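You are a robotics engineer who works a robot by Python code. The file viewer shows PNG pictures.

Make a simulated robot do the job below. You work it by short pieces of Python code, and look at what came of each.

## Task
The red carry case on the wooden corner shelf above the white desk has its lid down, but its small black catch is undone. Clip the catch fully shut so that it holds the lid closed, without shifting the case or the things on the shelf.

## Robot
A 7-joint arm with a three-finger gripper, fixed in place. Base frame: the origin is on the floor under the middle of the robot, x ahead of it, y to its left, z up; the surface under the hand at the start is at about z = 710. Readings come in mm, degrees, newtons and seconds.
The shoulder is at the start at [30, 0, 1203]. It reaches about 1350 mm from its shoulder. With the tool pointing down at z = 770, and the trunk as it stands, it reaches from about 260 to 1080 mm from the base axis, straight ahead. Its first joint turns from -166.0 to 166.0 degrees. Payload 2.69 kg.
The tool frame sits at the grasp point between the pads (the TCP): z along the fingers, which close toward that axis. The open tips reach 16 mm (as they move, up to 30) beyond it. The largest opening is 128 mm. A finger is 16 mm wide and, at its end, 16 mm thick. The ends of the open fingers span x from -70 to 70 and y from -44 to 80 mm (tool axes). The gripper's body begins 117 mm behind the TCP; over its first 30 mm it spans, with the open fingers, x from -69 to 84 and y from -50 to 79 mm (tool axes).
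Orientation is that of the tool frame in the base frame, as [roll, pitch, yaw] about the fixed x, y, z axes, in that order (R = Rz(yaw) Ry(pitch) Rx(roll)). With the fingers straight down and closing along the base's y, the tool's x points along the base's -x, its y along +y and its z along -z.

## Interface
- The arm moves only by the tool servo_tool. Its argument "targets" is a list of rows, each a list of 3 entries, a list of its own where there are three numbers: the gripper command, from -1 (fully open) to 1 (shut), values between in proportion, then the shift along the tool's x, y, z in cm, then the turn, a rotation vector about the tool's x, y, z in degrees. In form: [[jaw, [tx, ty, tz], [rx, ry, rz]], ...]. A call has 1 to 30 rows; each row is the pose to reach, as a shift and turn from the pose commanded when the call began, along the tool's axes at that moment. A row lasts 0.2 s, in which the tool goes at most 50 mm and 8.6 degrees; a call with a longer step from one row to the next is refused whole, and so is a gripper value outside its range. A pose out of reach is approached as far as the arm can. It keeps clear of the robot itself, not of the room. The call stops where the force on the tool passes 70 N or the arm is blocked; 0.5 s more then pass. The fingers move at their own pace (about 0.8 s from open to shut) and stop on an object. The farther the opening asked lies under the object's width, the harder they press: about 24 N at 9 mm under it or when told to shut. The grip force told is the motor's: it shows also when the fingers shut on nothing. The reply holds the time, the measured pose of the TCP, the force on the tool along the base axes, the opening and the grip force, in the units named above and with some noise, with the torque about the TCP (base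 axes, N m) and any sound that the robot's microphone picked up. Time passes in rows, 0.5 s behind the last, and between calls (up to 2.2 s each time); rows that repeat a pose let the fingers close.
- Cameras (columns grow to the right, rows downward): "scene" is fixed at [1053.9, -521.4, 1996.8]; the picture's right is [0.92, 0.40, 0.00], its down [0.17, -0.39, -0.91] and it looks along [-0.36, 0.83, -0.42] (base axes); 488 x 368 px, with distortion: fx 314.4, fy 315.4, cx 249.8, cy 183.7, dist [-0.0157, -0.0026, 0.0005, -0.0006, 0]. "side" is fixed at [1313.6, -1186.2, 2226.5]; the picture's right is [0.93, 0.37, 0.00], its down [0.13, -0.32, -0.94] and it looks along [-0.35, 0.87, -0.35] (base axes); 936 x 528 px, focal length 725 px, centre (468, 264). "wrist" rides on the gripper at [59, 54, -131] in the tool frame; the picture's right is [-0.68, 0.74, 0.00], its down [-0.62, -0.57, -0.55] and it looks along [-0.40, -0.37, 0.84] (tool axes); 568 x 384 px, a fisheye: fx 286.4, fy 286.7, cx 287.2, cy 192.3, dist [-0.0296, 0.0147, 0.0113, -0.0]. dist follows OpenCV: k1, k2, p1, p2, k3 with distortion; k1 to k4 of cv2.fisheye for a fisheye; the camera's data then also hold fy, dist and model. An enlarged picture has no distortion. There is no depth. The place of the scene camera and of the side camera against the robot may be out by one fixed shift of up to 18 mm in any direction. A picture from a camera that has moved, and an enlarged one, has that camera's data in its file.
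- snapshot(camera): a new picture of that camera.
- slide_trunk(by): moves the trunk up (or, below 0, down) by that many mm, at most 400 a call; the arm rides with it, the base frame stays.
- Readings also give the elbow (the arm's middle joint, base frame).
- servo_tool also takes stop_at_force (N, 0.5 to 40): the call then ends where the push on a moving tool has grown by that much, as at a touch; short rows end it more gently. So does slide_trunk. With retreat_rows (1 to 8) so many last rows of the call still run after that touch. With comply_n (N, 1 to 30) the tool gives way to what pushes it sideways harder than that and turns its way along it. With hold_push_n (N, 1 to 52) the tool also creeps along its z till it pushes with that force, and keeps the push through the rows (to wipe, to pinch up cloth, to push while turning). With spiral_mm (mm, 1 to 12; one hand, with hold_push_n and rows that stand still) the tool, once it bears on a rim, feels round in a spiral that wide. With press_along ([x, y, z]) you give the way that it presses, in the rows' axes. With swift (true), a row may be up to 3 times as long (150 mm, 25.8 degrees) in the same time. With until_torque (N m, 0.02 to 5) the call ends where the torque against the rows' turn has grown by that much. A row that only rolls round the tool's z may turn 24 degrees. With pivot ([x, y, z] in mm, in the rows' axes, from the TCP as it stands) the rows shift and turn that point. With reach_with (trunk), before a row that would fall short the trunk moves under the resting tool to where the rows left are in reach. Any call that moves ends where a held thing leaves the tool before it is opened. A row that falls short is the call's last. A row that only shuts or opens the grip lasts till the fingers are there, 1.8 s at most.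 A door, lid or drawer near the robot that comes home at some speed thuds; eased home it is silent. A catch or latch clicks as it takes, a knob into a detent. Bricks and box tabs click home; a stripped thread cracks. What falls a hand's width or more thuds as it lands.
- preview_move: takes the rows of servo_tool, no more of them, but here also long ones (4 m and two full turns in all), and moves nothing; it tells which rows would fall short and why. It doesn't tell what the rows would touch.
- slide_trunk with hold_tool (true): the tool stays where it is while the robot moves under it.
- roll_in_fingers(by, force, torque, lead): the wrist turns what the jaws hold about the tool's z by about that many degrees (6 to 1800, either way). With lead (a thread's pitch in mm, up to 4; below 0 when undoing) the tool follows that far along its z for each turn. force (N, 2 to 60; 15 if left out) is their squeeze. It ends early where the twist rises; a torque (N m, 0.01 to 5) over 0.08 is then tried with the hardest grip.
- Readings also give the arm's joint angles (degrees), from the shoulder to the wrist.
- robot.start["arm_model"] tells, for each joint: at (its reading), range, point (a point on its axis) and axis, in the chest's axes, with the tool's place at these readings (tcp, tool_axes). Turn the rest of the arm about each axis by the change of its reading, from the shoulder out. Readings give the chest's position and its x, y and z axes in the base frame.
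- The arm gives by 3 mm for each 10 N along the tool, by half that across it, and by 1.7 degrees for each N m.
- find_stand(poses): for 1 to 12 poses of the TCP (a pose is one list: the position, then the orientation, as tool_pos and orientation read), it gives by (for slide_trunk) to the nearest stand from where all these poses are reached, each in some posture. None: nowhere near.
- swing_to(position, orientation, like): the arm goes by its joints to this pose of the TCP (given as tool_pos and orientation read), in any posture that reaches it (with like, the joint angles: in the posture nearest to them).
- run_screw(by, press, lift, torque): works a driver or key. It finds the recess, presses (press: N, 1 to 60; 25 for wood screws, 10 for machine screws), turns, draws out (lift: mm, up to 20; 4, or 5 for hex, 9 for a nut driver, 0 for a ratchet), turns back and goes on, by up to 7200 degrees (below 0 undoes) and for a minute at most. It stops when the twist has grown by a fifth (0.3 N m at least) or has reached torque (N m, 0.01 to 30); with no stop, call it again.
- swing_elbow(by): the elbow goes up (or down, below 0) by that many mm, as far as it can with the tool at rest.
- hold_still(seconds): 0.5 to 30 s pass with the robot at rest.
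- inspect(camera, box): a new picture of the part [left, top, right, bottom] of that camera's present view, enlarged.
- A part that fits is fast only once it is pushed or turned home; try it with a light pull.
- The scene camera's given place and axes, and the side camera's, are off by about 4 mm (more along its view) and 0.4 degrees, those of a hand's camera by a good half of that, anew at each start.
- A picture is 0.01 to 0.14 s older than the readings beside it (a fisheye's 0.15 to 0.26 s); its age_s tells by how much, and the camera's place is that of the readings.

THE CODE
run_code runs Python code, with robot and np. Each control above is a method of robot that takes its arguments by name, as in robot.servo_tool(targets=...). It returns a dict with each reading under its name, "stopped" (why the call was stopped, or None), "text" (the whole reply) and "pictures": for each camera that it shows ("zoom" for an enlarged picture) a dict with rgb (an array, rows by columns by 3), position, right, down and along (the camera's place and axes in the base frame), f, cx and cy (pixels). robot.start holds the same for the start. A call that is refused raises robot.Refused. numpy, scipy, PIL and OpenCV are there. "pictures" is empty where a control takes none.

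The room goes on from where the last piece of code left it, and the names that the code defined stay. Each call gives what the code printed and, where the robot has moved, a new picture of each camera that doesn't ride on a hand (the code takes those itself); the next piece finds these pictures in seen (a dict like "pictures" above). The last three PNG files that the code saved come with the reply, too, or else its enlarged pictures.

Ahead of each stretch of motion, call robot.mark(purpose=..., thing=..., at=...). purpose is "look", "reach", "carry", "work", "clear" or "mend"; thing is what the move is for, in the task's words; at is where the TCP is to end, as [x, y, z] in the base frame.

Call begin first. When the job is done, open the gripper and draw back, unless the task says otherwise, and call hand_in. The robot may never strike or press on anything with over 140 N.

Request:
begin()

```text
The code runs in /workdir/runs/start0.
t: 0.0
tool_pos: [759.6, -107.8, 1402.4]
orientation: [180.0, 0.0, -179.9]
wrist_force: [-0.7, 0.2, 0.3]
torque: [0.0, 0.01, -0.06]
finger_gap: 127.9
gripper_force: 0.1
joint angles: [8.4, 15.7, 8.3, 73.2, 0.0, 82.9, -8.4]
elbow: [254.0, -34.3, 1701.7]
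trunk travel left (down, up): [-150.0, 200.0]
chest position: [1.1, -0.2, 1202.7]
chest axes: [[1.0, 0.0, -0.0001], [0.0, 1.0, 0.0], [0.0001, 0.0, 1.0]]
at 0 s; pictures: scene, side
```

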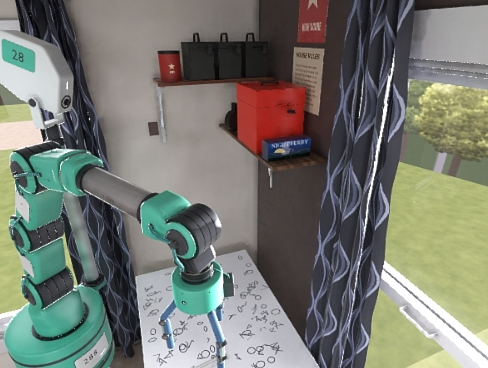

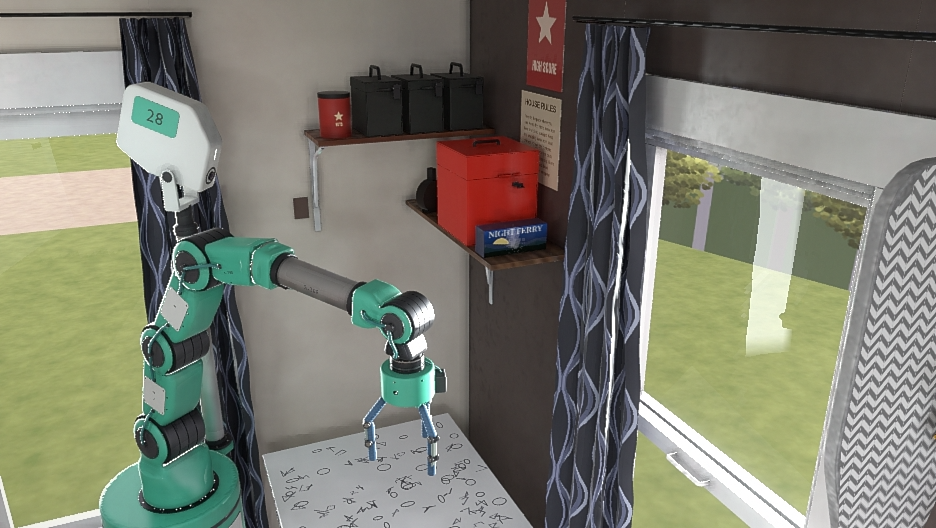

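```python
from PIL import Image
import cv2
print({k:v for k,v in robot.start.items() if k not in('pictures','text')})
for k,p in robot.start['pictures'].items(): print(k,{a:b for a,b in p.items() if a!='rgb'})
def save(p,n): Image.fromarray(p['rgb']).save(n)
z1=robot.inspect(camera='side',box=[400,110,580,290])['pictures']['zoom']; save(z1,'z1.png')
z2=robot.inspect(camera='side',box=[480,150,560,210])['pictures']['zoom']; save(z2,'z2.png')
z3=robot.inspect(camera='scene',box=[225,70,335,180])['pictures']['zoom']; save(z3,'z3.png')
for z in (z1,z2,z3): print(z['rgb'].shape,{a:b for a,b in z.items() if a!='rgb'})
```

```text
{'stopped': None, 't': 0.0, 'tool_pos': [759.6, -107.8, 1402.4], 'orientation': [180.0, 0.0, -179.9], 'wrist_force': [-0.7, 0.2, 0.3], 'torque': [0.0, 0.01, -0.06], 'finger_gap': 127.9, 'gripper_force': 0.1, 'joint angles': [8.4, 15.7, 8.3, 73.2, 0.0, 82.9, -8.4], 'elbow': [254.0, -34.3, 1701.7], 'trunk travel left (down, up)': [-150.0, 200.0], 'chest position': [1.1, -0.2, 1202.7], 'chest axes': [[1.0, 0.0, -0.0001], [0.0, 1.0, 0.0], [0.0001, 0.0, 1.0]], 'arm_model': {'at': [8.35, 15.67, 8.27, 73.19, 0.0, 82.87, -8.35], 'range': [[-164.0, 164.0], [-84.0, 118.0], [-26.0, 95.0], [2.0, 147.0], [-164.0, 164.0], [-115.0, 115.0], [-172.0, 172.0]], 'point': [[29.9, 0.0, -177.7], [29.9, 0.0, 0.3], [103.5, -10.8, 265.6], [254.9, -33.0, 499.3], [420.2, -57.3, 523.7], [759.9, -107.2, 480.8], [759.9, -107.2, 410.8]], 'axis': [[0.0001, 0.0, -1.0], [0.1452, 0.9894, 0.0], [0.1452, 0.9894, 0.0], [0.1452, 0.9894, 0.0], [0.9818, -0.1441, -0.1241], [0.1452, 0.9894, 0.0], [0.0001, 0.0, -1.0]], 'slides': [False, False, False, False, False, False, False], 'tcp': [759.9, -107.2, 200.8], 'tool_axes': [[-1.0, 0.0, -0.0001], [0.0, 1.0, 0.0], [0.0001, 0.0, -1.0]]}}
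scene {'position': array([1053.9, -521.4, 1996.8]), 'right': array([0.9177, 0.3973, 0.    ]), 'down': array([ 0.1672, -0.3862, -0.9071]), 'along': array([-0.3604,  0.8324, -0.4209]), 'f': 314.4, 'cx': 249.8, 'cy': 183.7, 'fy': 315.4, 'dist': array([-0.0157, -0.0026,  0.0005, -0.0006,  0.    ]), 'model': 'radial', 'age_s': 0.034}
wrist {'position': array([ 701.1,  -53. , 1533.1]), 'right': array([6.767e-01, 7.363e-01, 1.000e-04]), 'down': array([ 0.6161, -0.5663,  0.5474]), 'along': array([ 0.4031, -0.3704, -0.8368]), 'f': 286.4, 'cx': 287.2, 'cy': 192.3, 'fy': 286.7, 'dist': array([-0.0296,  0.0147,  0.0113, -0.    ]), 'model': 'fisheye', 'age_s': 0.245}
side {'position': array([ 1313.6, -1186.2,  2226.5]), 'right': array([0.9276, 0.3736, 0.    ]), 'down': array([ 0.129 , -0.3203, -0.9385]), 'along': array([-0.3507,  0.8705, -0.3453]), 'f': 725.3, 'cx': 468.0, 'cy': 264.0, 'age_s': 0.047}
(528, 936, 3) {'position': array([ 1313.6, -1186.2,  2226.5]), 'right': array([0.9276, 0.3736, 0.    ]), 'down': array([ 0.129 , -0.3203, -0.9385]), 'along': array([-0.3507,  0.8705, -0.3453]), 'f': 2127.6, 'cx': 403.5, 'cy': 451.7, 'age_s': 0.047}
(528, 936, 3) {'position': array([ 1313.6, -1186.2,  2226.5]), 'right': array([0.9276, 0.3736, 0.    ]), 'down': array([ 0.129 , -0.3203, -0.9385]), 'along': array([-0.3507,  0.8705, -0.3453]), 'f': 6382.9, 'cx': 10.4, 'cy': 1003.2, 'age_s': 0.047}
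(372, 488, 3) {'position': array([1053.9, -521.4, 1996.8]), 'right': array([0.9177, 0.3973, 0.    ]), 'down': array([ 0.1672, -0.3862, -0.9071]), 'along': array([-0.3604,  0.8324, -0.4209]), 'f': 1062.9, 'cx': 141.2, 'cy': 384.8, 'age_s': 0.034}
at 0 s; pictures: z1.png, z2.png, z3.png
```

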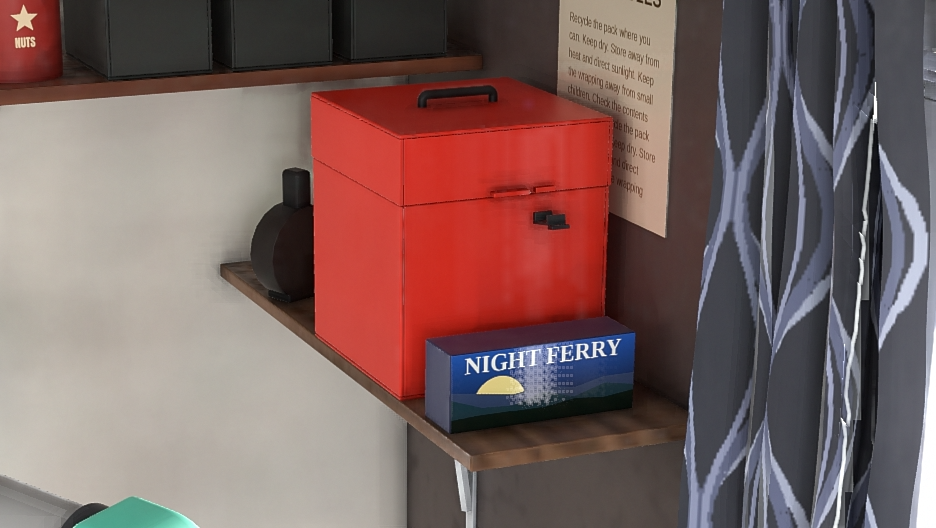

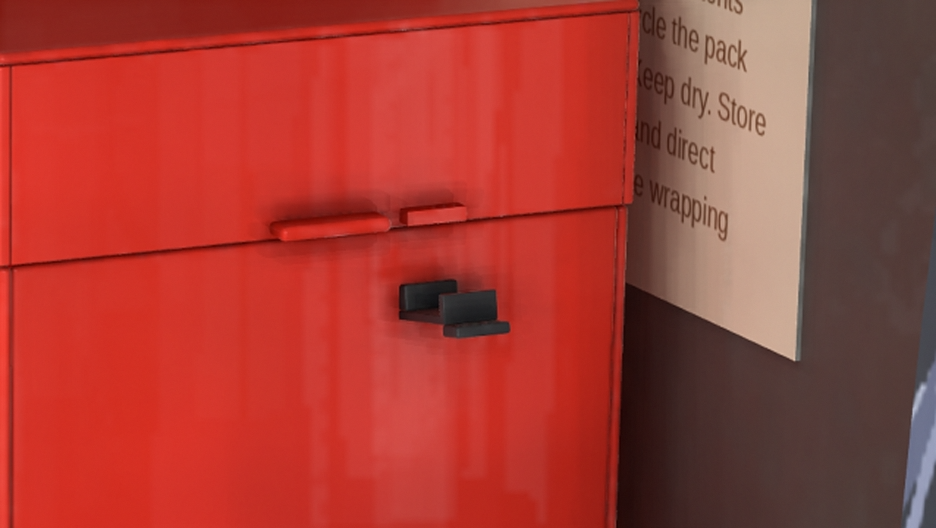

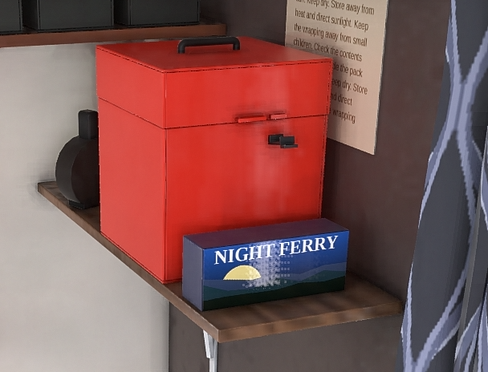

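```python
z4=robot.inspect(camera='side',box=[502,168,532,198])['pictures']['zoom']; save(z4,'z4.png')
z5=robot.inspect(camera='scene',box=[275,98,305,122])['pictures']['zoom']; save(z5,'z5.png')
def ray(p,u,v):
    if p.get('model')=='fisheye':
        K=np.array([[p['f'],0,p['cx']],[0,p['fy'],p['cy']],[0,0,1]])
        x,y=cv2.fisheye.undistortPoints(np.array([[[u,v]]],float),K,np.array(p['dist'],float))[0,0]
    elif p.get('model')=='radial':
        K=np.array([[p['f'],0,p['cx']],[0,p['fy'],p['cy']],[0,0,1]])
        x,y=cv2.undistortPoints(np.array([[[u,v]]],float),K,np.array(p['dist'],float))[0,0]
    else:
        x=(u-p['cx'])/p['f']; y=(v-p['cy'])/p.get('fy',p['f'])
    d=p['right']*x+p['down']*y+p['along']
    return np.array(p['position'],float),d/np.linalg.norm(d)
def tri(*rs):
    A=np.zeros((3,3));b=np.zeros(3)
    for o,d in rs:
        M=np.eye(3)-np.outer(d,d);A+=M;b+=M@o
    X=np.linalg.solve(A,b)
    return X.round(1),[round(float(np.linalg.norm(np.cross(X-o,d))),1) for o,d in rs]
pairs={'topFL':((403,137),(163,73)),'topFR':((612,119),(333,59)),'topBL':((312,93),(96,45)),'botFL':((403,400),(166,283)),'seamFL':((403,206),(164,128)),'seamFR':((609,186),(329,114)),'catch':((558,226),(290,146)),'shelfFL':((472,470),(218,341)),'shelfBL':((221,265),(38,184)),'boxTL':((450,355),(202,250)),'boxTR':((635,333),(349,231))}
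for k,(a,b) in pairs.items(): print(k,tri(ray(z1,*a),ray(z3,*b)))
w=robot.snapshot(camera='wrist')['pictures']['wrist'];save(w,'w.png')
```

```text
topFL (array([ 530.2,  757.3, 1789.3]), [0.1, 0.1])
topFR (array([ 734.3,  800.1, 1813.3]), [2.0, 2.0])
topBL (array([ 373.8,  886.6, 1800.1]), [1.0, 1.0])
botFL (array([ 614. ,  558.2, 1586.1]), [3.4, 3.4])
seamFL (array([ 542. ,  730.6, 1726.2]), [1.1, 1.1])
seamFR (array([ 740.1,  777. , 1752. ]), [2.0, 2.0])
catch (array([ 713.7,  701.8, 1726.4]), [2.9, 2.9])
shelfFL (array([ 707.9,  483.7, 1556.5]), [1.2, 1.2])
shelfBL (array([  83.3, 1227.6, 1493.7]), [0.4, 0.4])
boxTL (array([ 787.7,  210.2, 1751.3]), [1.9, 1.9])
boxTR (array([ 801.9,  664.3, 1642.1]), [0.9, 0.9])
at 0 s; pictures: z4.png, z5.png, w.png
```

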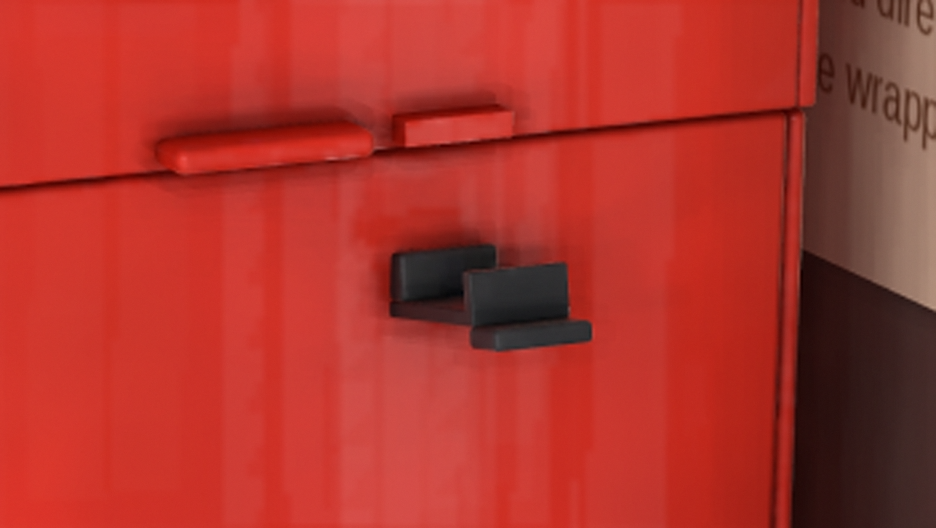

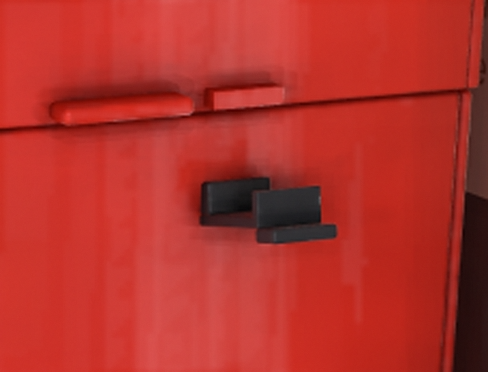

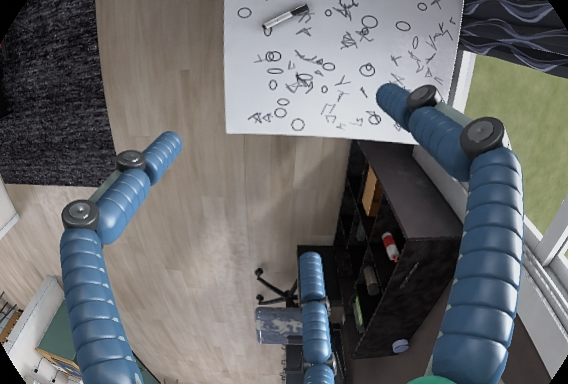

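```python
za=robot.inspect(camera='side',box=[425,130,555,255])['pictures']['zoom']
zb=robot.inspect(camera='scene',box=[228,75,318,165])['pictures']['zoom']
Image.fromarray(za['rgb']).resize((936*2,528*2),Image.BICUBIC).save('za.png')
Image.fromarray(zb['rgb']).resize((zb['rgb'].shape[1]*3,zb['rgb'].shape[0]*3),Image.BICUBIC).save('zb.png')
print(za['rgb'].shape,zb['rgb'].shape)
```

```text
(528, 936, 3) (372, 488, 3)
at 0 s; pictures: za.png, zb.png
```

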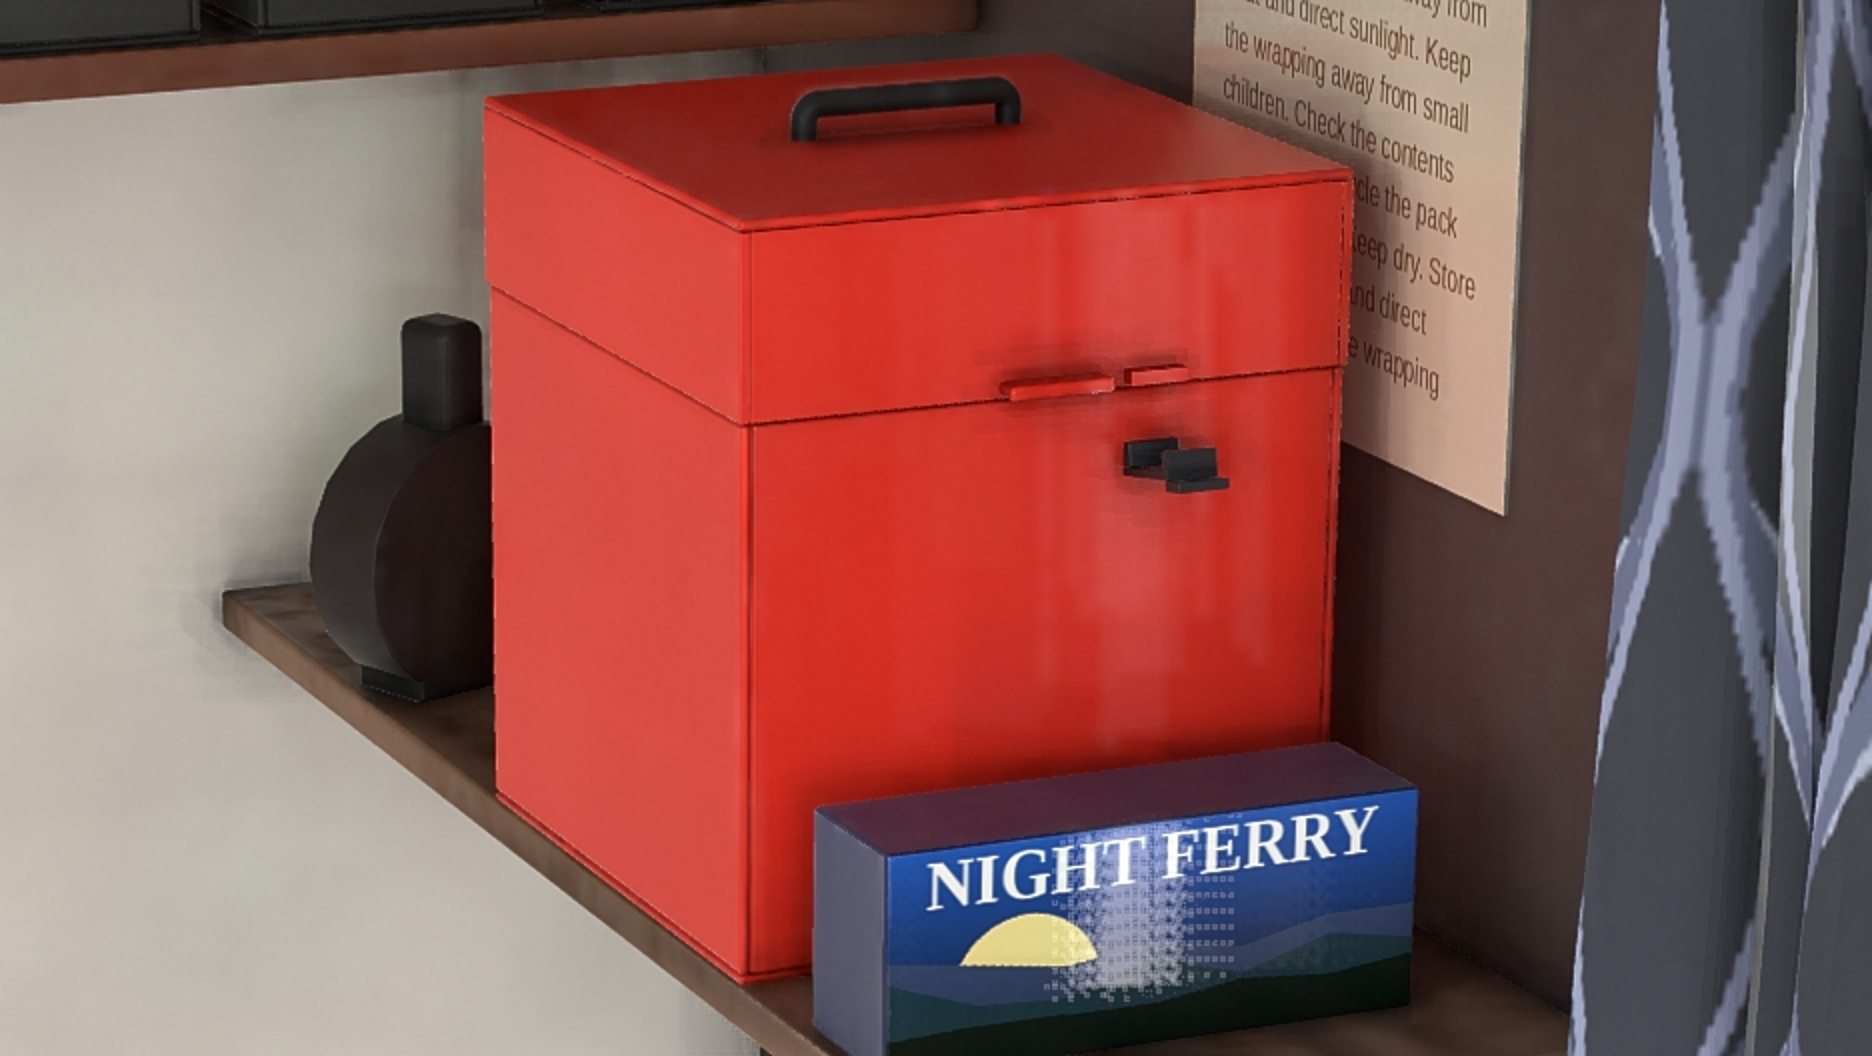

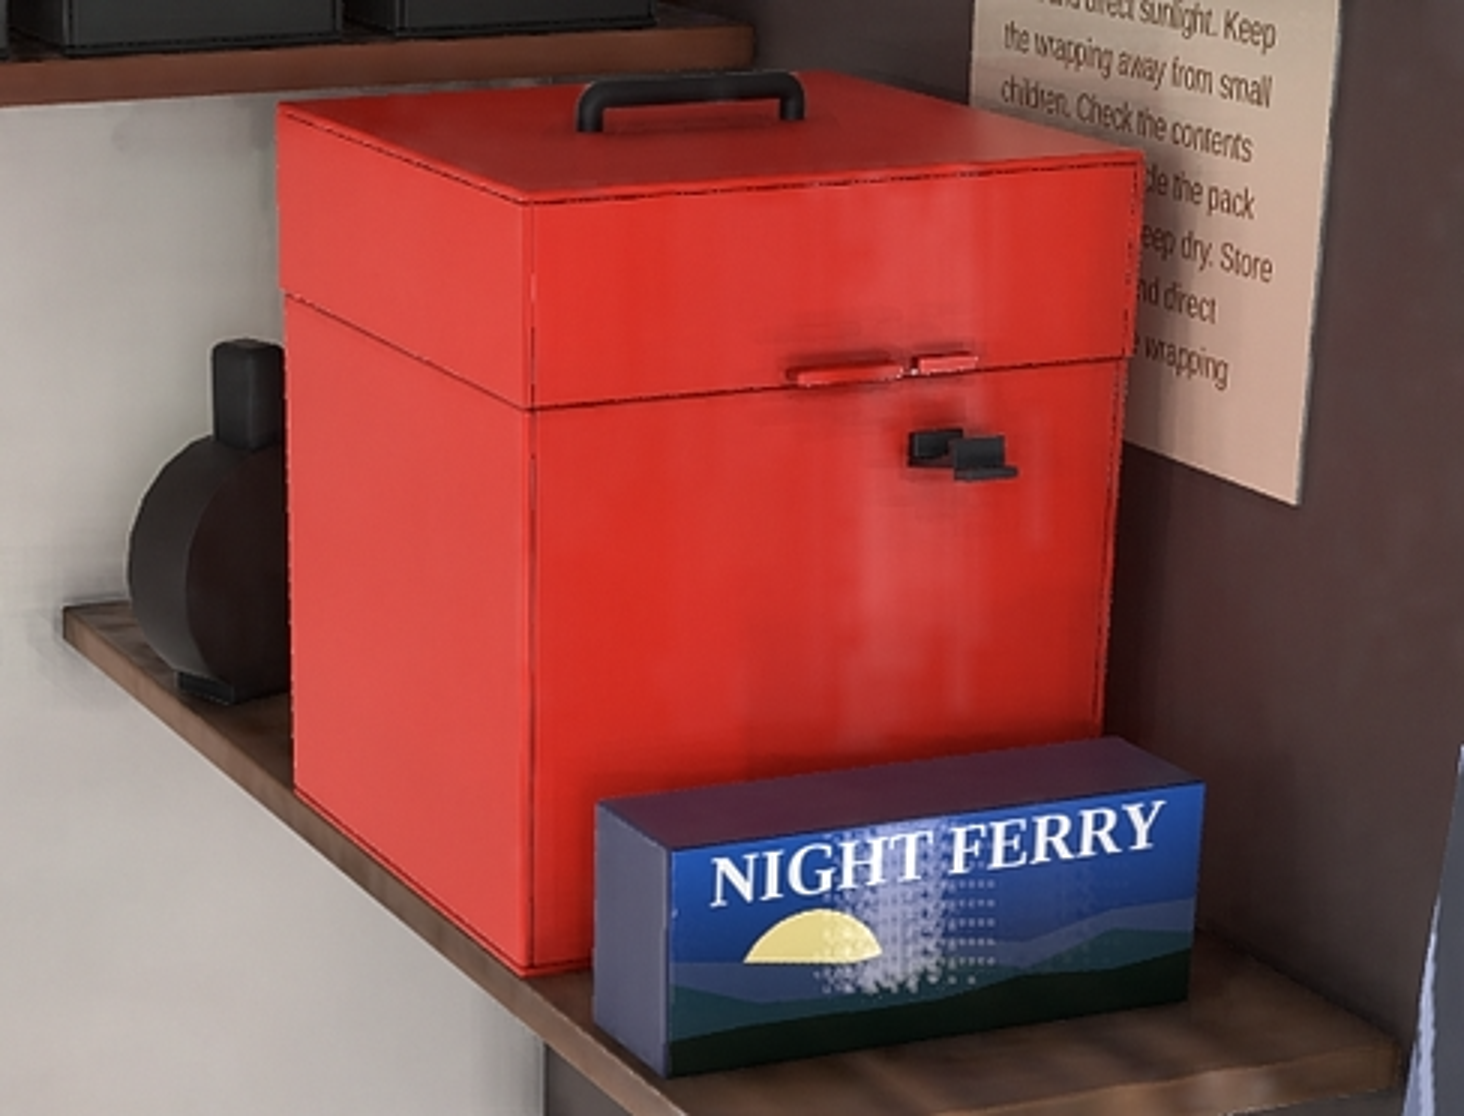

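```python
from scipy.optimize import least_squares
from scipy.spatial.transform import Rotation as Rot
def proj(p,X,dr=np.zeros(3),dp=np.zeros(3)):
    X=np.atleast_2d(X)-(np.array(p['position'])+dp)
    M=np.array([p['right'],p['down'],p['along']])@Rot.from_rotvec(np.radians(dr)).as_matrix().T
    c=X@M.T
    if p.get('model')=='fisheye':
        r=np.hypot(c[:,0],c[:,1]);th=np.arctan2(r,c[:,2]);k=p['dist']
        td=th*(1+k[0]*th**2+k[1]*th**4+k[2]*th**6+k[3]*th**8)
        return np.c_[p['f']*td*c[:,0]/r+p['cx'],p['fy']*td*c[:,1]/r+p['cy']]
    return np.c_[p['f']*c[:,0]/c[:,2]+p['cx'],p.get('fy',p['f'])*c[:,1]/c[:,2]+p['cy']]
# case frame: origin top front-left corner of the lid; u along front to the right, n into the case, z up
def cpts(q):
    O=q[:3];a=np.radians(q[3]);W,D,H,Hs=q[4:8]
    U=np.array([np.cos(a),np.sin(a),0]);N=np.array([-np.sin(a),np.cos(a),0]);Z=np.array([0,0,1.])
    P=lambda u,n,z:O+u*U+n*N+z*Z
    return {'tFL':P(0,0,0),'tFR':P(W,0,0),'tBL':P(0,D,0),'tBR':P(W,D,0),'sFL':P(0,0,-Hs),'sFR':P(W,0,-Hs),'sBL':P(0,D,-Hs),'bFL':P(1,1,-H),'bBL':P(1,D-1,-H)},P
oa={'tFL':(742,221),'tFR':(1354,171),'tBL':(485,98),'tBR':(1052,54),'sFL':(744,425),'sFR':(1348,365),'sBL':(488,283),'bFL':(746,984),'bBL':(497,800)}
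ob={'tFL':(523,193),'tFR':(1144,152),'tBL':(276,103),'tBR':(832,70),'sFL':(526,409),'sFR':(1133,355),'sBL':(281,291),'bFL':(526,978),'bBL':(295,793)}
def res(q):
    c,_=cpts(q);r=[]
    for k in oa: r+=list((proj(za,c[k],q[8:11],q[11:14])[0]-(np.array(oa[k])+.5)/2+.5)/0.8)
    for k in ob: r+=list((proj(zb,c[k],q[14:17],q[17:20])[0]-(np.array(ob[k])+.5)/3+.5)/0.6)
    r+=list(q[8:11]/.25)+list(q[11:14]/4)+list(q[14:17]/.25)+list(q[17:20]/4)
    return np.array(r)
s=least_squares(res,np.r_[560,680,1800,0,200,200,250,60,np.zeros(12)])
q=s.x;print(q.round(2),np.abs(s.fun).max(),np.sqrt(np.diag(np.linalg.inv(s.jac.T@s.jac))).round(1))
c,P=cpts(q)
for k in c: print(k,c[k].round())
print(za['f'],z4['f'])
```

```text
[ 5.62140e+02  6.75450e+02  1.80577e+03  4.51700e+01  2.29620e+02
  2.39000e+02  2.66860e+02  6.86300e+01  2.00000e-02 -8.00000e-02
 -4.00000e-02 -6.20000e-01 -1.01000e+00 -2.26000e+00 -2.40000e-01
  2.40000e-01  8.00000e-02  6.20000e-01  1.01000e+00  2.26000e+00] 1.7084890047315564 [ 7.6 13.7  4.9  0.3  2.   2.8  2.4  0.7  0.1  0.1  0.2  3.5  3.9  3.4
  0.1  0.1  0.2  3.5  3.9  3.4]
tFL [ 562.  675. 1806.]
tFR [ 724.  838. 1806.]
tBL [ 393.  844. 1806.]
tBR [ 554. 1007. 1806.]
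sFL [ 562.  675. 1737.]
sFR [ 724.  838. 1737.]
sBL [ 393.  844. 1737.]
bFL [ 562.  677. 1539.]
bBL [ 394.  844. 1539.]
3063.8 11605.3
at 0 s; pictures: none, as the robot has not moved
```

```python
a=np.radians(q[3]);U=np.array([np.cos(a),np.sin(a),0]);N=np.array([-np.sin(a),np.cos(a),0]);Z=np.array([0,0,1.]);O=q[:3].copy()
def toc(X): d=np.array(X)-O; return np.array([d@U,d@N,d@Z])
def rayc(p,u,v,dr,dp):
    o,d=ray(p,u,v); return o+dp,Rot.from_rotvec(np.radians(dr)).apply(d)
def hit(r,ax,val):
    o,d=r;A=[U,N,Z][ax];t=(val-(o-O)@A)/(d@A);return o+t*d
S=lambda p,u,v: rayc(p,u,v,q[8:11],q[11:14])
mb=toc(hit(S(z4,390,302),1,0)); print('flap base top-left',mb.round(1))
for k,uv in {'mount top back L':(391,254),'keeper top back L':(392,115),'lip L':(155,150)}.items(): print(k,toc(hit(S(z4,*uv),1,0)).round(1))
for k,uv in {'flap base bot L':(390,316),'mount top front L':(401,256),'mount bot front L':(401,301),'tip top L':(497,337),'tip bot L':(497,351),'hook top L':(471,271),'hook base L':(474,326),'keeper top front L':(403,119),'keeper bot front L':(403,147)}.items(): print(k,toc(hit(S(z4,*uv),0,mb[0])).round(1))
tn=toc(hit(S(z4,497,351),0,mb[0]))[1]
print('tip R',toc(hit(S(z4,591,340),1,tn)).round(1))
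H=q[6]
for k,uv in {'shelf FL':(472,457),'shelf wall':(686,408),'shelf BL':(221,265),'box bFL':(451,434),'box bFR':(633,408),'box bBL':(426,418)}.items(): X=hit(S(z1,*uv),2,-H);print(k,toc(X).round(),X.round())
bn=toc(hit(S(z1,451,434),2,-H))[1]
print('box top',toc(hit(S(z1,450,355),1,bn)).round())
print('catch',P(mb[0]+10,-40,mb[2]).round(1))
```

```text
flap base top-left [142.7   0.  -97.3]
mount top back L [142.7  -0.  -88.3]
keeper top back L [142.3  -0.  -62.5]
lip L [ 94.7  -0.  -64.6]
flap base bot L [ 1.427e+02 -1.000e-01 -9.980e+01]
mount top front L [142.7  -4.  -87.8]
mount bot front L [142.7  -4.4 -96.1]
tip top L [142.7 -42.6 -93.9]
tip bot L [142.7 -42.8 -96.4]
hook top L [142.7 -31.9 -84.2]
hook base L [142.7 -33.6 -94. ]
keeper top front L [142.7  -3.5 -62.5]
keeper bot front L [142.7  -3.8 -67.6]
tip R [161.6 -42.8 -96.3]
shelf FL [  -3. -174. -267.] [ 684.  551. 1539.]
shelf wall [ 250. -131. -267.] [ 831.  761. 1539.]
shelf BL [  -0.  558. -267.] [ 166. 1069. 1539.]
box bFL [   5. -109. -267.] [ 643.  602. 1539.]
box bFR [ 202. -110. -267.] [ 783.  741. 1539.]
box bBL [   2.  -58. -267.] [ 604.  636. 1539.]
box top [   3. -109. -188.]
catch [ 698.2  755.6 1708.5]
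at 0 s; pictures: none, as the robot has not moved
```

```python
def Rof(o): return Rot.from_euler('xyz',o,degrees=True).as_matrix()
def toolR(psi,pit,roll):
    psi,pit,roll=np.radians([psi,pit,roll])
    z=np.array([np.cos(psi)*np.cos(pit),np.sin(psi)*np.cos(pit),-np.sin(pit)])
    e2=np.cross(Z,z);e2/=np.linalg.norm(e2);e1=np.cross(z,e2)
    y=np.cos(roll)*e1+np.sin(roll)*e2
    return np.c_[np.cross(y,z),y,z]
def rows(p0,R0,poses):
    return [[float(j),(R0.T@(p-p0)/10).round(4).tolist(),np.degrees(Rot.from_matrix(R0.T@R).as_rotvec()).round(3).tolist()] for j,p,R in poses]
p0=np.array(robot.start['tool_pos']);R0=Rof(robot.start['orientation'])
Rw=toolR(100,10,40)
tipc=np.array([0,9,22.])
pstart=P(152,-36,-115)-Rw@tipc
ppre=pstart-100*Rw[:,2]-np.array([0,0,12])
print(Rw.round(2),pstart.round(),ppre.round())
rv=Rot.from_matrix(R0.T@Rw).as_rotvec();print(np.degrees(np.linalg.norm(rv)))
w0=p0-280*R0[:,2];w1=ppre-280*Rw[:,2]
n=26;poses=[]
def ease(t): return t*t*(3-2*t)
for i in range(1,n+1):
    t=i/n;s_=ease(t);sr=ease(min(1,t*1.1))
    R=R0@Rot.from_rotvec(rv*sr).as_matrix();w=w0+(w1-w0)*s_
    poses.append((min(1,-1+2*max(0,(i-4))/12),w+280*R[:,2],R))
pp=np.array([p0]+[x[1] for x in poses]);print(np.linalg.norm(np.diff(pp,axis=0),axis=1).round())
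for j,p,R in poses[::2]: print(round(j,2),p.round(),toc(p+30*R[:,2]).round())
r1=rows(p0,R0,poses)
print(robot.preview_move(targets=r1)['text'])
pend=P(152,-20,-55)-Rw@tipc
print(robot.preview_move(targets=rows(p0,R0,poses[1::2]+[(1,pstart,Rw),(1,pend,Rw)]))['text'])
```

```text
[[-0.74 -0.66 -0.17]
 [-0.24  0.02  0.97]
 [-0.63  0.75 -0.17]] [ 704.  736. 1688.] [ 722.  639. 1693.]
92.01657739075348
[ 4. 12. 19. 26. 31. 37. 41. 44. 47. 49. 50. 51. 50. 49. 47. 44. 41. 37.
 33. 29. 24. 19. 15. 10.  6.  2.]
-1.0 [ 760. -104. 1403.] [-413. -690. -433.]
-1.0 [ 764.  -73. 1405.] [-387. -670. -431.]
-0.83 [ 771.  -17. 1412.] [-340. -633. -423.]
-0.5 [ 777.   59. 1426.] [-279. -582. -409.]
-0.17 [ 780.  148. 1449.] [-210. -518. -384.]
0.17 [ 779.  242. 1481.] [-141. -448. -349.]
0.5 [ 773.  334. 1521.] [ -77. -375. -306.]
0.83 [ 763.  418. 1565.] [ -24. -306. -257.]
1 [ 750.  490. 1609.] [  19. -243. -210.]
1 [ 737.  548. 1647.] [  51. -191. -168.]
1 [ 727.  592. 1675.] [  74. -152. -137.]
1 [ 722.  622. 1690.] [  91. -127. -121.]
1 [ 722.  637. 1693.] [ 102. -116. -118.]
every row is in reach
every row is in reach
at 0 s; pictures: scene, side
```

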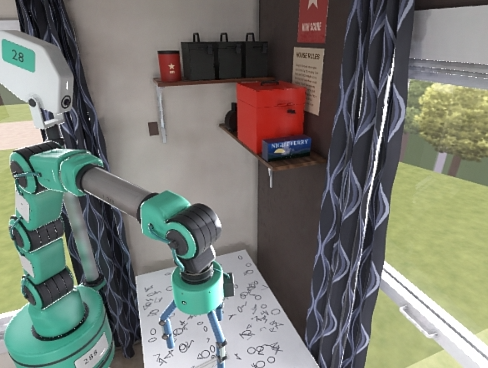

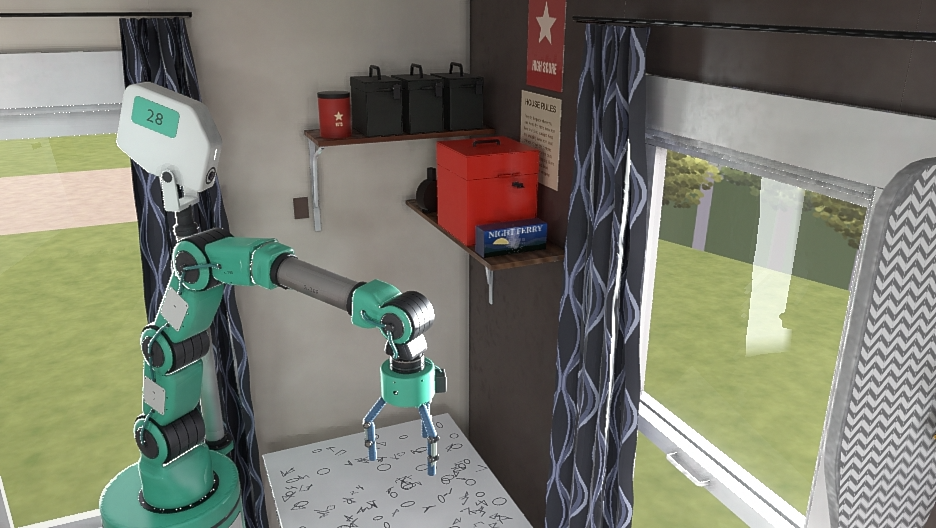

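```python
n=29;poses=[]
for i in range(1,n+1):
    t=i/n;s_=ease(t);sr=ease(min(1,t*1.15))
    R=R0@Rot.from_rotvec(rv*sr).as_matrix();w=w0+(w1-w0)*s_
    poses.append((min(1,-1+2*max(0,(i-4))/12),w+280*R[:,2],R))
pp=np.array([p0]+[x[1] for x in poses]);print(np.linalg.norm(np.diff(pp,axis=0),axis=1).max())
robot.mark(purpose='reach',thing='small black catch of the red carry case',at=ppre.round().tolist())
r=robot.servo_tool(targets=rows(p0,R0,poses));print(r['text'])
pc,Rc=ppre.copy(),Rw.copy()
wA=robot.snapshot(camera='wrist')['pictures']['wrist']
Image.fromarray(wA['rgb']).resize((568*2,384*2),Image.BICUBIC).save('wA.png')
print(proj(wA,P(152,-20,-95)))
```

```text
46.10857637032263
t: 6.3
tool_pos: [722.6, 641.5, 1694.3]
orientation: [103.1, 39.3, -161.9]
wrist_force: [-0.4, -0.2, 0.5]
torque: [-0.02, -0.01, 0.0]
finger_gap: 2.4
gripper_force: 24.4
joint angles: [-26.5, 29.0, 4.9, 50.3, 77.9, 74.7, -31.2]
elbow: [322.4, 144.2, 1649.8]
joints allow a turn about the tool's z of: [200.0, -140.0]
trunk travel left (down, up): [-150.0, 200.0]
chest position: [1.1, -0.0, 1202.7]
chest axes: [[1.0, 0.0, -0.0001], [0.0, 1.0, -0.0002], [0.0001, 0.0002, 1.0]]
[[328.59183176  94.18723435]]
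at 6 s; pictures: scene, side, wA.png
```

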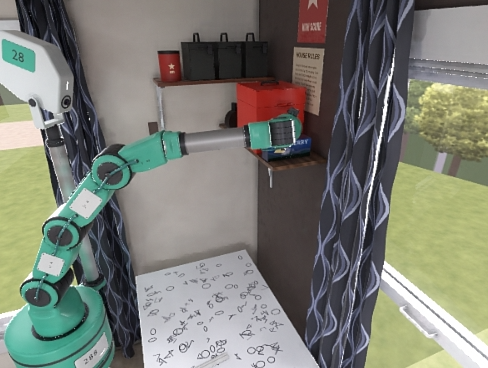

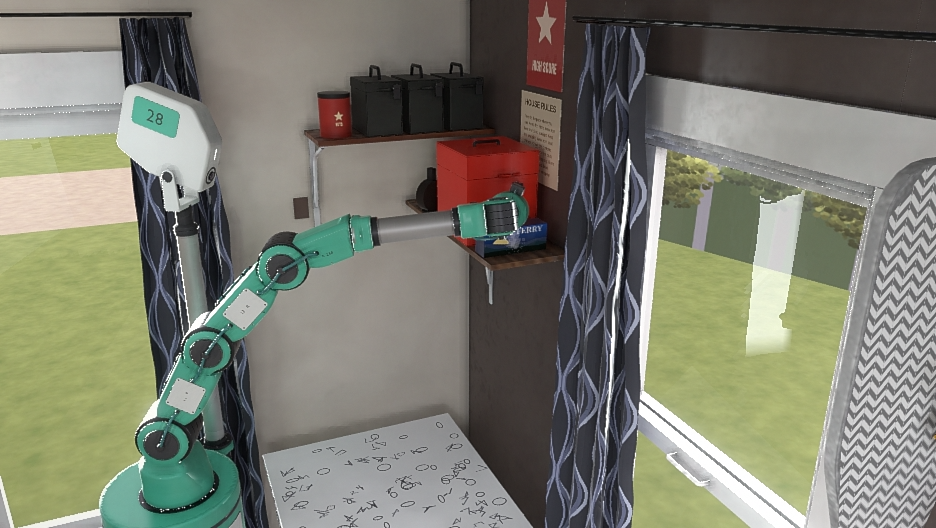

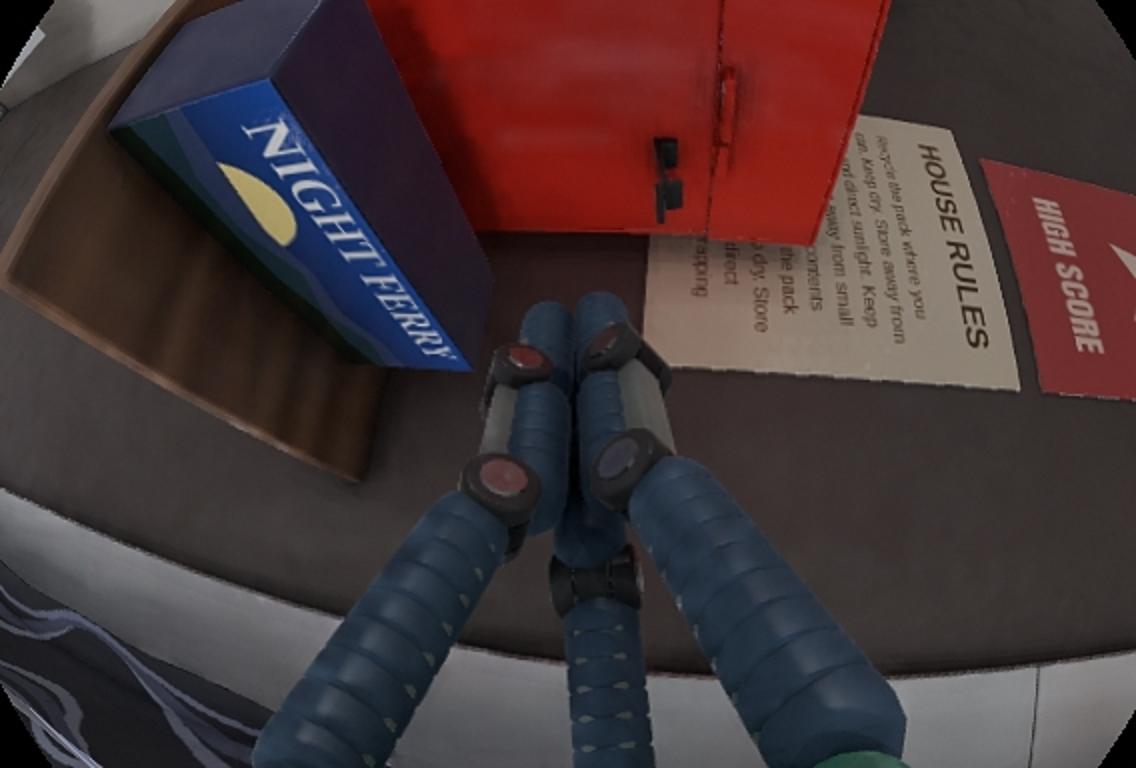

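```python
wz=robot.inspect(camera='wrist',box=[300,25,400,125])['pictures']['zoom']
wf=robot.inspect(camera='wrist',box=[235,125,345,235])['pictures']['zoom']
sz=robot.inspect(camera='side',box=[485,160,545,220])['pictures']['zoom']
def save2(p,n,k=2): Image.fromarray(p['rgb']).resize((p['rgb'].shape[1]*k,p['rgb'].shape[0]*k),Image.BICUBIC).save(n)
save2(wz,'wz.png');save2(wf,'wf.png');save(sz,'sz.png')
for z in (wA,wz,wf): print(z['rgb'].shape,{a:b for a,b in z.items() if a!='rgb'})
print(ppre)
```

```text
(384, 568, 3) {'position': array([ 665.5,  500.7, 1721.5]), 'right': array([0.0132, 0.1806, 0.9835]), 'down': array([ 0.9165, -0.3956,  0.0603]), 'along': array([ 0.4   ,  0.9005, -0.1707]), 'f': 286.4, 'cx': 287.2, 'cy': 192.3, 'fy': 286.7, 'dist': array([-0.0296,  0.0147,  0.0113, -0.    ]), 'model': 'fisheye', 'age_s': 0.254}
(568, 568, 3) {'position': array([ 665.5,  500.7, 1721.5]), 'right': array([0.0132, 0.1806, 0.9835]), 'down': array([ 0.9165, -0.3956,  0.0603]), 'along': array([ 0.4   ,  0.9005, -0.1707]), 'f': 1198.6, 'cx': -32.0, 'cy': 855.4, 'age_s': 0.254}
(568, 568, 3) {'position': array([ 665.5,  500.7, 1721.5]), 'right': array([0.0132, 0.1806, 0.9835]), 'down': array([ 0.9165, -0.3956,  0.0603]), 'along': array([ 0.4   ,  0.9005, -0.1707]), 'f': 1428.7, 'cx': 269.2, 'cy': 348.7, 'age_s': 0.254}
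[ 721.59389447  639.37847982 1693.16401052]
at 6 s; pictures: wz.png, wf.png, sz.png
```

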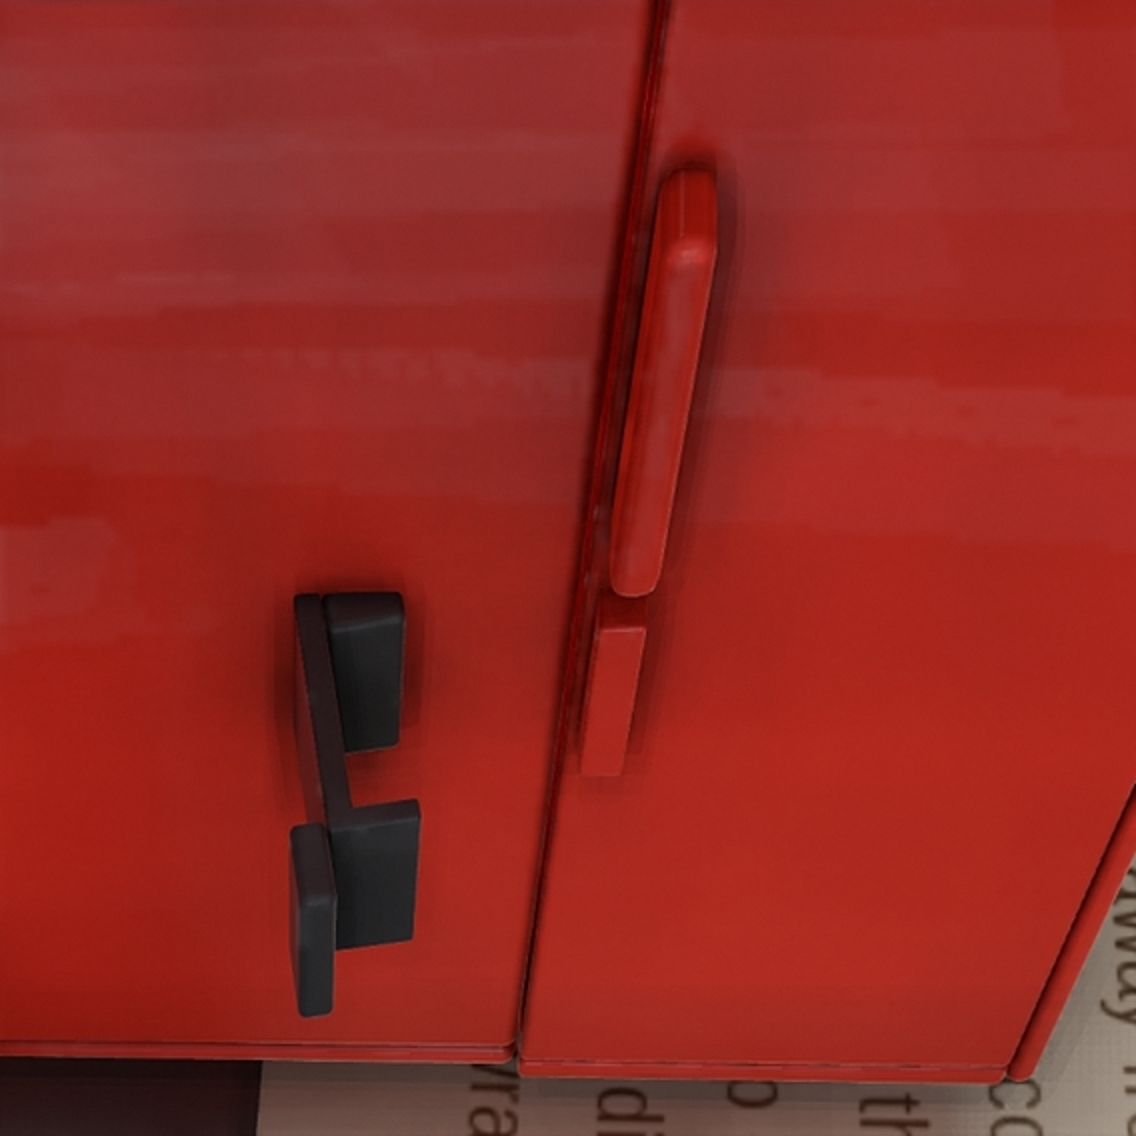

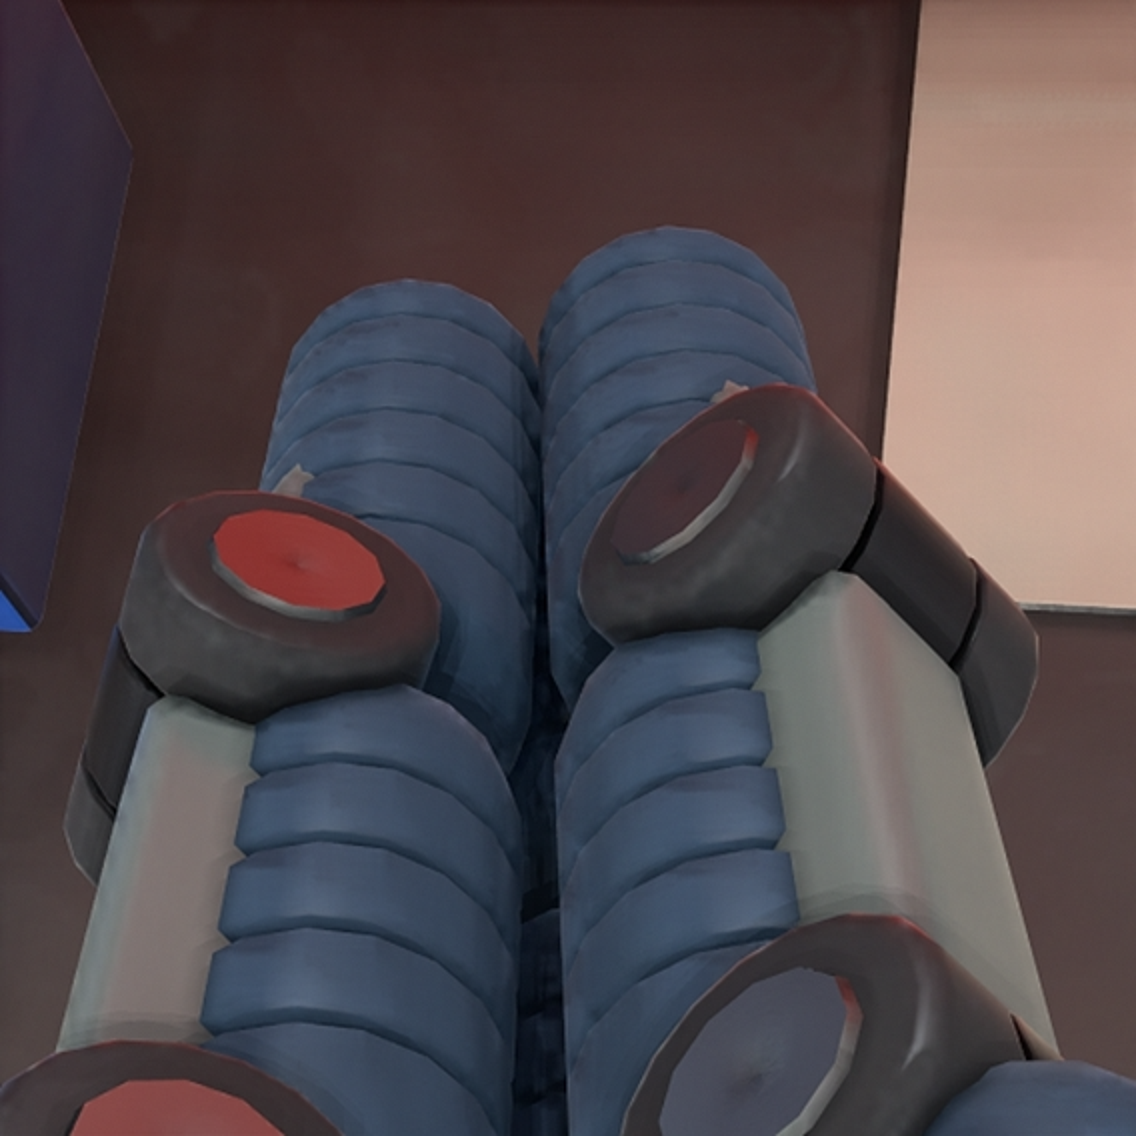

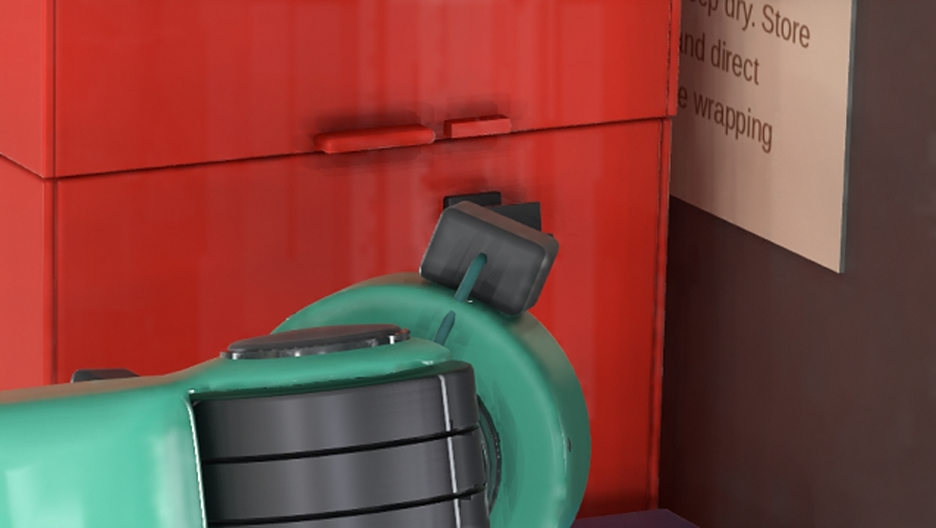

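```python
h2=lambda uv:(np.array(uv,float)+.5)/2-.5
free={'tipTL':((334,897),(497,337)),'tipBL':((301,902),(497,351)),'tipTR':((330,1014),(591,324)),'tipBR':((300,1016),(591,340)),
'hookTL':((420,815),(471,271)),'hookTR':((413,938),(567,264)),'heelFL':((404,612),(401,256)),'heelFR':((398,744),(495,247)),
'kTL':((646,627),(403,119)),'kBL':((597,629),(403,147)),'kTR':((620,774),(513,111)),'kBR':((581,776),(513,138)),'heelBL':((401,593),(391,254)),'baseBL':((296,596),(390,316))}
boxp={'bTFL':((271,79),(889,855),(670,848)),'bTFR':((473,371),(1418,788),(1205,781)),'bTBR':((492,275),(1338,741),(1117,736))}
ks=list(free);kb=list(boxp)
def res2(x):
    qq=x[:20];c,_=cpts(qq);sh=x[20:23];wr=x[23:26];wp=x[26:29];r=[]
    sd=(qq[8:11],qq[11:14]+sh);sc=(qq[14:17],qq[17:20]+sh)
    for k in oa: r+=list((proj(za,c[k],*sd)[0]-h2(oa[k]))/0.8)
    for k in ob: r+=list((proj(zb,c[k],*sc)[0]-(np.array(ob[k])+.5)/3+.5)/0.6)
    r+=list((proj(wz,c['sFR'],wr,wp)[0]-h2((520,1076)))/2)+list((proj(wz,c['tFR'],wr,wp)[0]-h2((1031,1081)))/2)
    for i,k in enumerate(ks):
        X=x[29+3*i:32+3*i]
        r+=list((proj(wz,X,wr,wp)[0]-h2(free[k][0]))/1.5)+list((proj(z4,X,*sd)[0]-free[k][1])/2)
    for i,k in enumerate(kb):
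        j=29+3*len(ks)+3*i;X=x[j:j+3]
        r+=list((proj(wA,X,wr,wp)[0]-h2(boxp[k][0]))/.7)+list((proj(za,X,*sd)[0]-h2(boxp[k][1]))/.8)+list((proj(zb,X,*sc)[0]-(np.array(boxp[k][2])+.5)/3+.5)/.6)
    r+=list(qq[8:11]/.25)+list(qq[11:14]/4)+list(qq[14:17]/.25)+list(qq[17:20]/4)+list(sh/9)+list(wr/.15)+list(wp/1.5)
    return np.array(r)
x0=np.r_[q,np.zeros(9),np.tile(P(152,-20,-95),len(ks)),P(3,-109,-188),P(202,-109,-188),P(202,-58,-188)]
s2=least_squares(res2,x0);x=s2.x;sig=np.sqrt(np.diag(np.linalg.inv(s2.jac.T@s2.jac)))
np.set_printoptions(suppress=True,linewidth=150)
print(x[:29].round(2),np.abs(s2.fun).max(),np.sqrt(np.mean(s2.fun**2)))
q2=x[:20];c,P=cpts(q2);a=np.radians(q2[3]);U=np.array([np.cos(a),np.sin(a),0]);N=np.array([-np.sin(a),np.cos(a),0]);O=q2[:3].copy()
F={}
for i,k in enumerate(ks+kb): F[k]=x[29+3*i:32+3*i];print(k,F[k].round(1),toc(F[k]).round(1),sig[29+3*i:32+3*i].round(1))
# finger tips in tool frame
pm=np.array(r['tool_pos']);Rm=Rof(r['orientation'])
print('cam in tool',Rm.T@(wA['position']-pm))
for nm,ang in(('y',90),('x',-30)):
  for rad in (9.2,):
    for zt in (14,18,22):
        X=pm+Rm@np.array([rad*np.cos(np.radians(ang)),rad*np.sin(np.radians(ang)),zt]);d=np.linalg.norm(X-wf['position'])
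        print(nm,zt,(proj(wf,X)[0]*2).round(),round(8/d*wf['f']*2))
```

```text
[ 557.49  696.13 1808.56   45.19  231.4   240.85  268.94   69.12    0.01   -0.08   -0.02    0.19   -2.1    -0.64   -0.23    0.27    0.1    -0.06
    3.69    1.55    0.66    8.04    4.6     0.04   -0.03   -0.04   -0.02   -0.22   -0.13] 1.958340494701645 0.5630785317303951
tipTL [ 688.8  769.4 1714.1] [144.5 -41.5 -94.4] [1.6 2.6 1.6]
tipBL [ 689.1  769.4 1711. ] [144.7 -41.7 -97.5] [1.6 2.6 1.7]
tipTR [ 702.4  783.1 1714.2] [163.8 -41.5 -94.3] [1.7 2.6 1.7]
tipBR [ 702.5  783.1 1711.1] [163.9 -41.6 -97.5] [1.7 2.6 1.7]
hookTL [ 681.   778.3 1722.9] [145.3 -29.7 -85.6] [1.6 2.7 1.7]
hookTR [ 695.   791.1 1722.9] [164.2 -30.6 -85.7] [1.7 2.7 1.7]
heelFL [ 661.   797.6 1719.7] [145.   -1.9 -88.8] [1.7 3.  1.7]
heelFR [ 675.   810.2 1719.8] [163.8  -3.  -88.7] [1.7 2.9 1.7]
kTL [ 662.7  793.3 1745.9] [143.1  -6.1 -62.7] [1.7 2.8 1.7]
kBL [ 662.8  793.2 1740.7] [143.1  -6.3 -67.8] [1.7 2.8 1.7]
kTR [ 678.3  809.1 1745.6] [165.3  -6.1 -62.9] [1.7 2.8 1.7]
kBR [ 678.6  808.1 1741. ] [164.8  -7.  -67.5] [1.7 2.8 1.7]
heelBL [ 659.   798.6 1719.4] [144.2   0.2 -89.1] [1.7 3.  1.7]
baseBL [ 659.1  798.3 1707.9] [ 144.1   -0.1 -100.7] [1.7 3.  1.7]
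bTFL [ 638.6  624.1 1618.6] [   6.1 -108.3 -190. ] [1.6 2.3 2. ]
bTFR [ 778.6  764.9 1617.5] [ 204.6 -108.4 -191.1] [1.8 2.6 1.8]
bTBR [ 736.6  809.5 1616.8] [ 206.7  -47.2 -191.8] [1.8 3.1 1.9]
cam in tool [  58.62206972   54.65495185 -131.91352918]
y 14 [648. 383.] 140
y 18 [646. 352.] 137
y 22 [643. 322.] 134
x 14 [376. 437.] 138
x 18 [379. 405.] 135
x 22 [383. 374.] 132
at 6 s; pictures: none, as the robot has not moved
```

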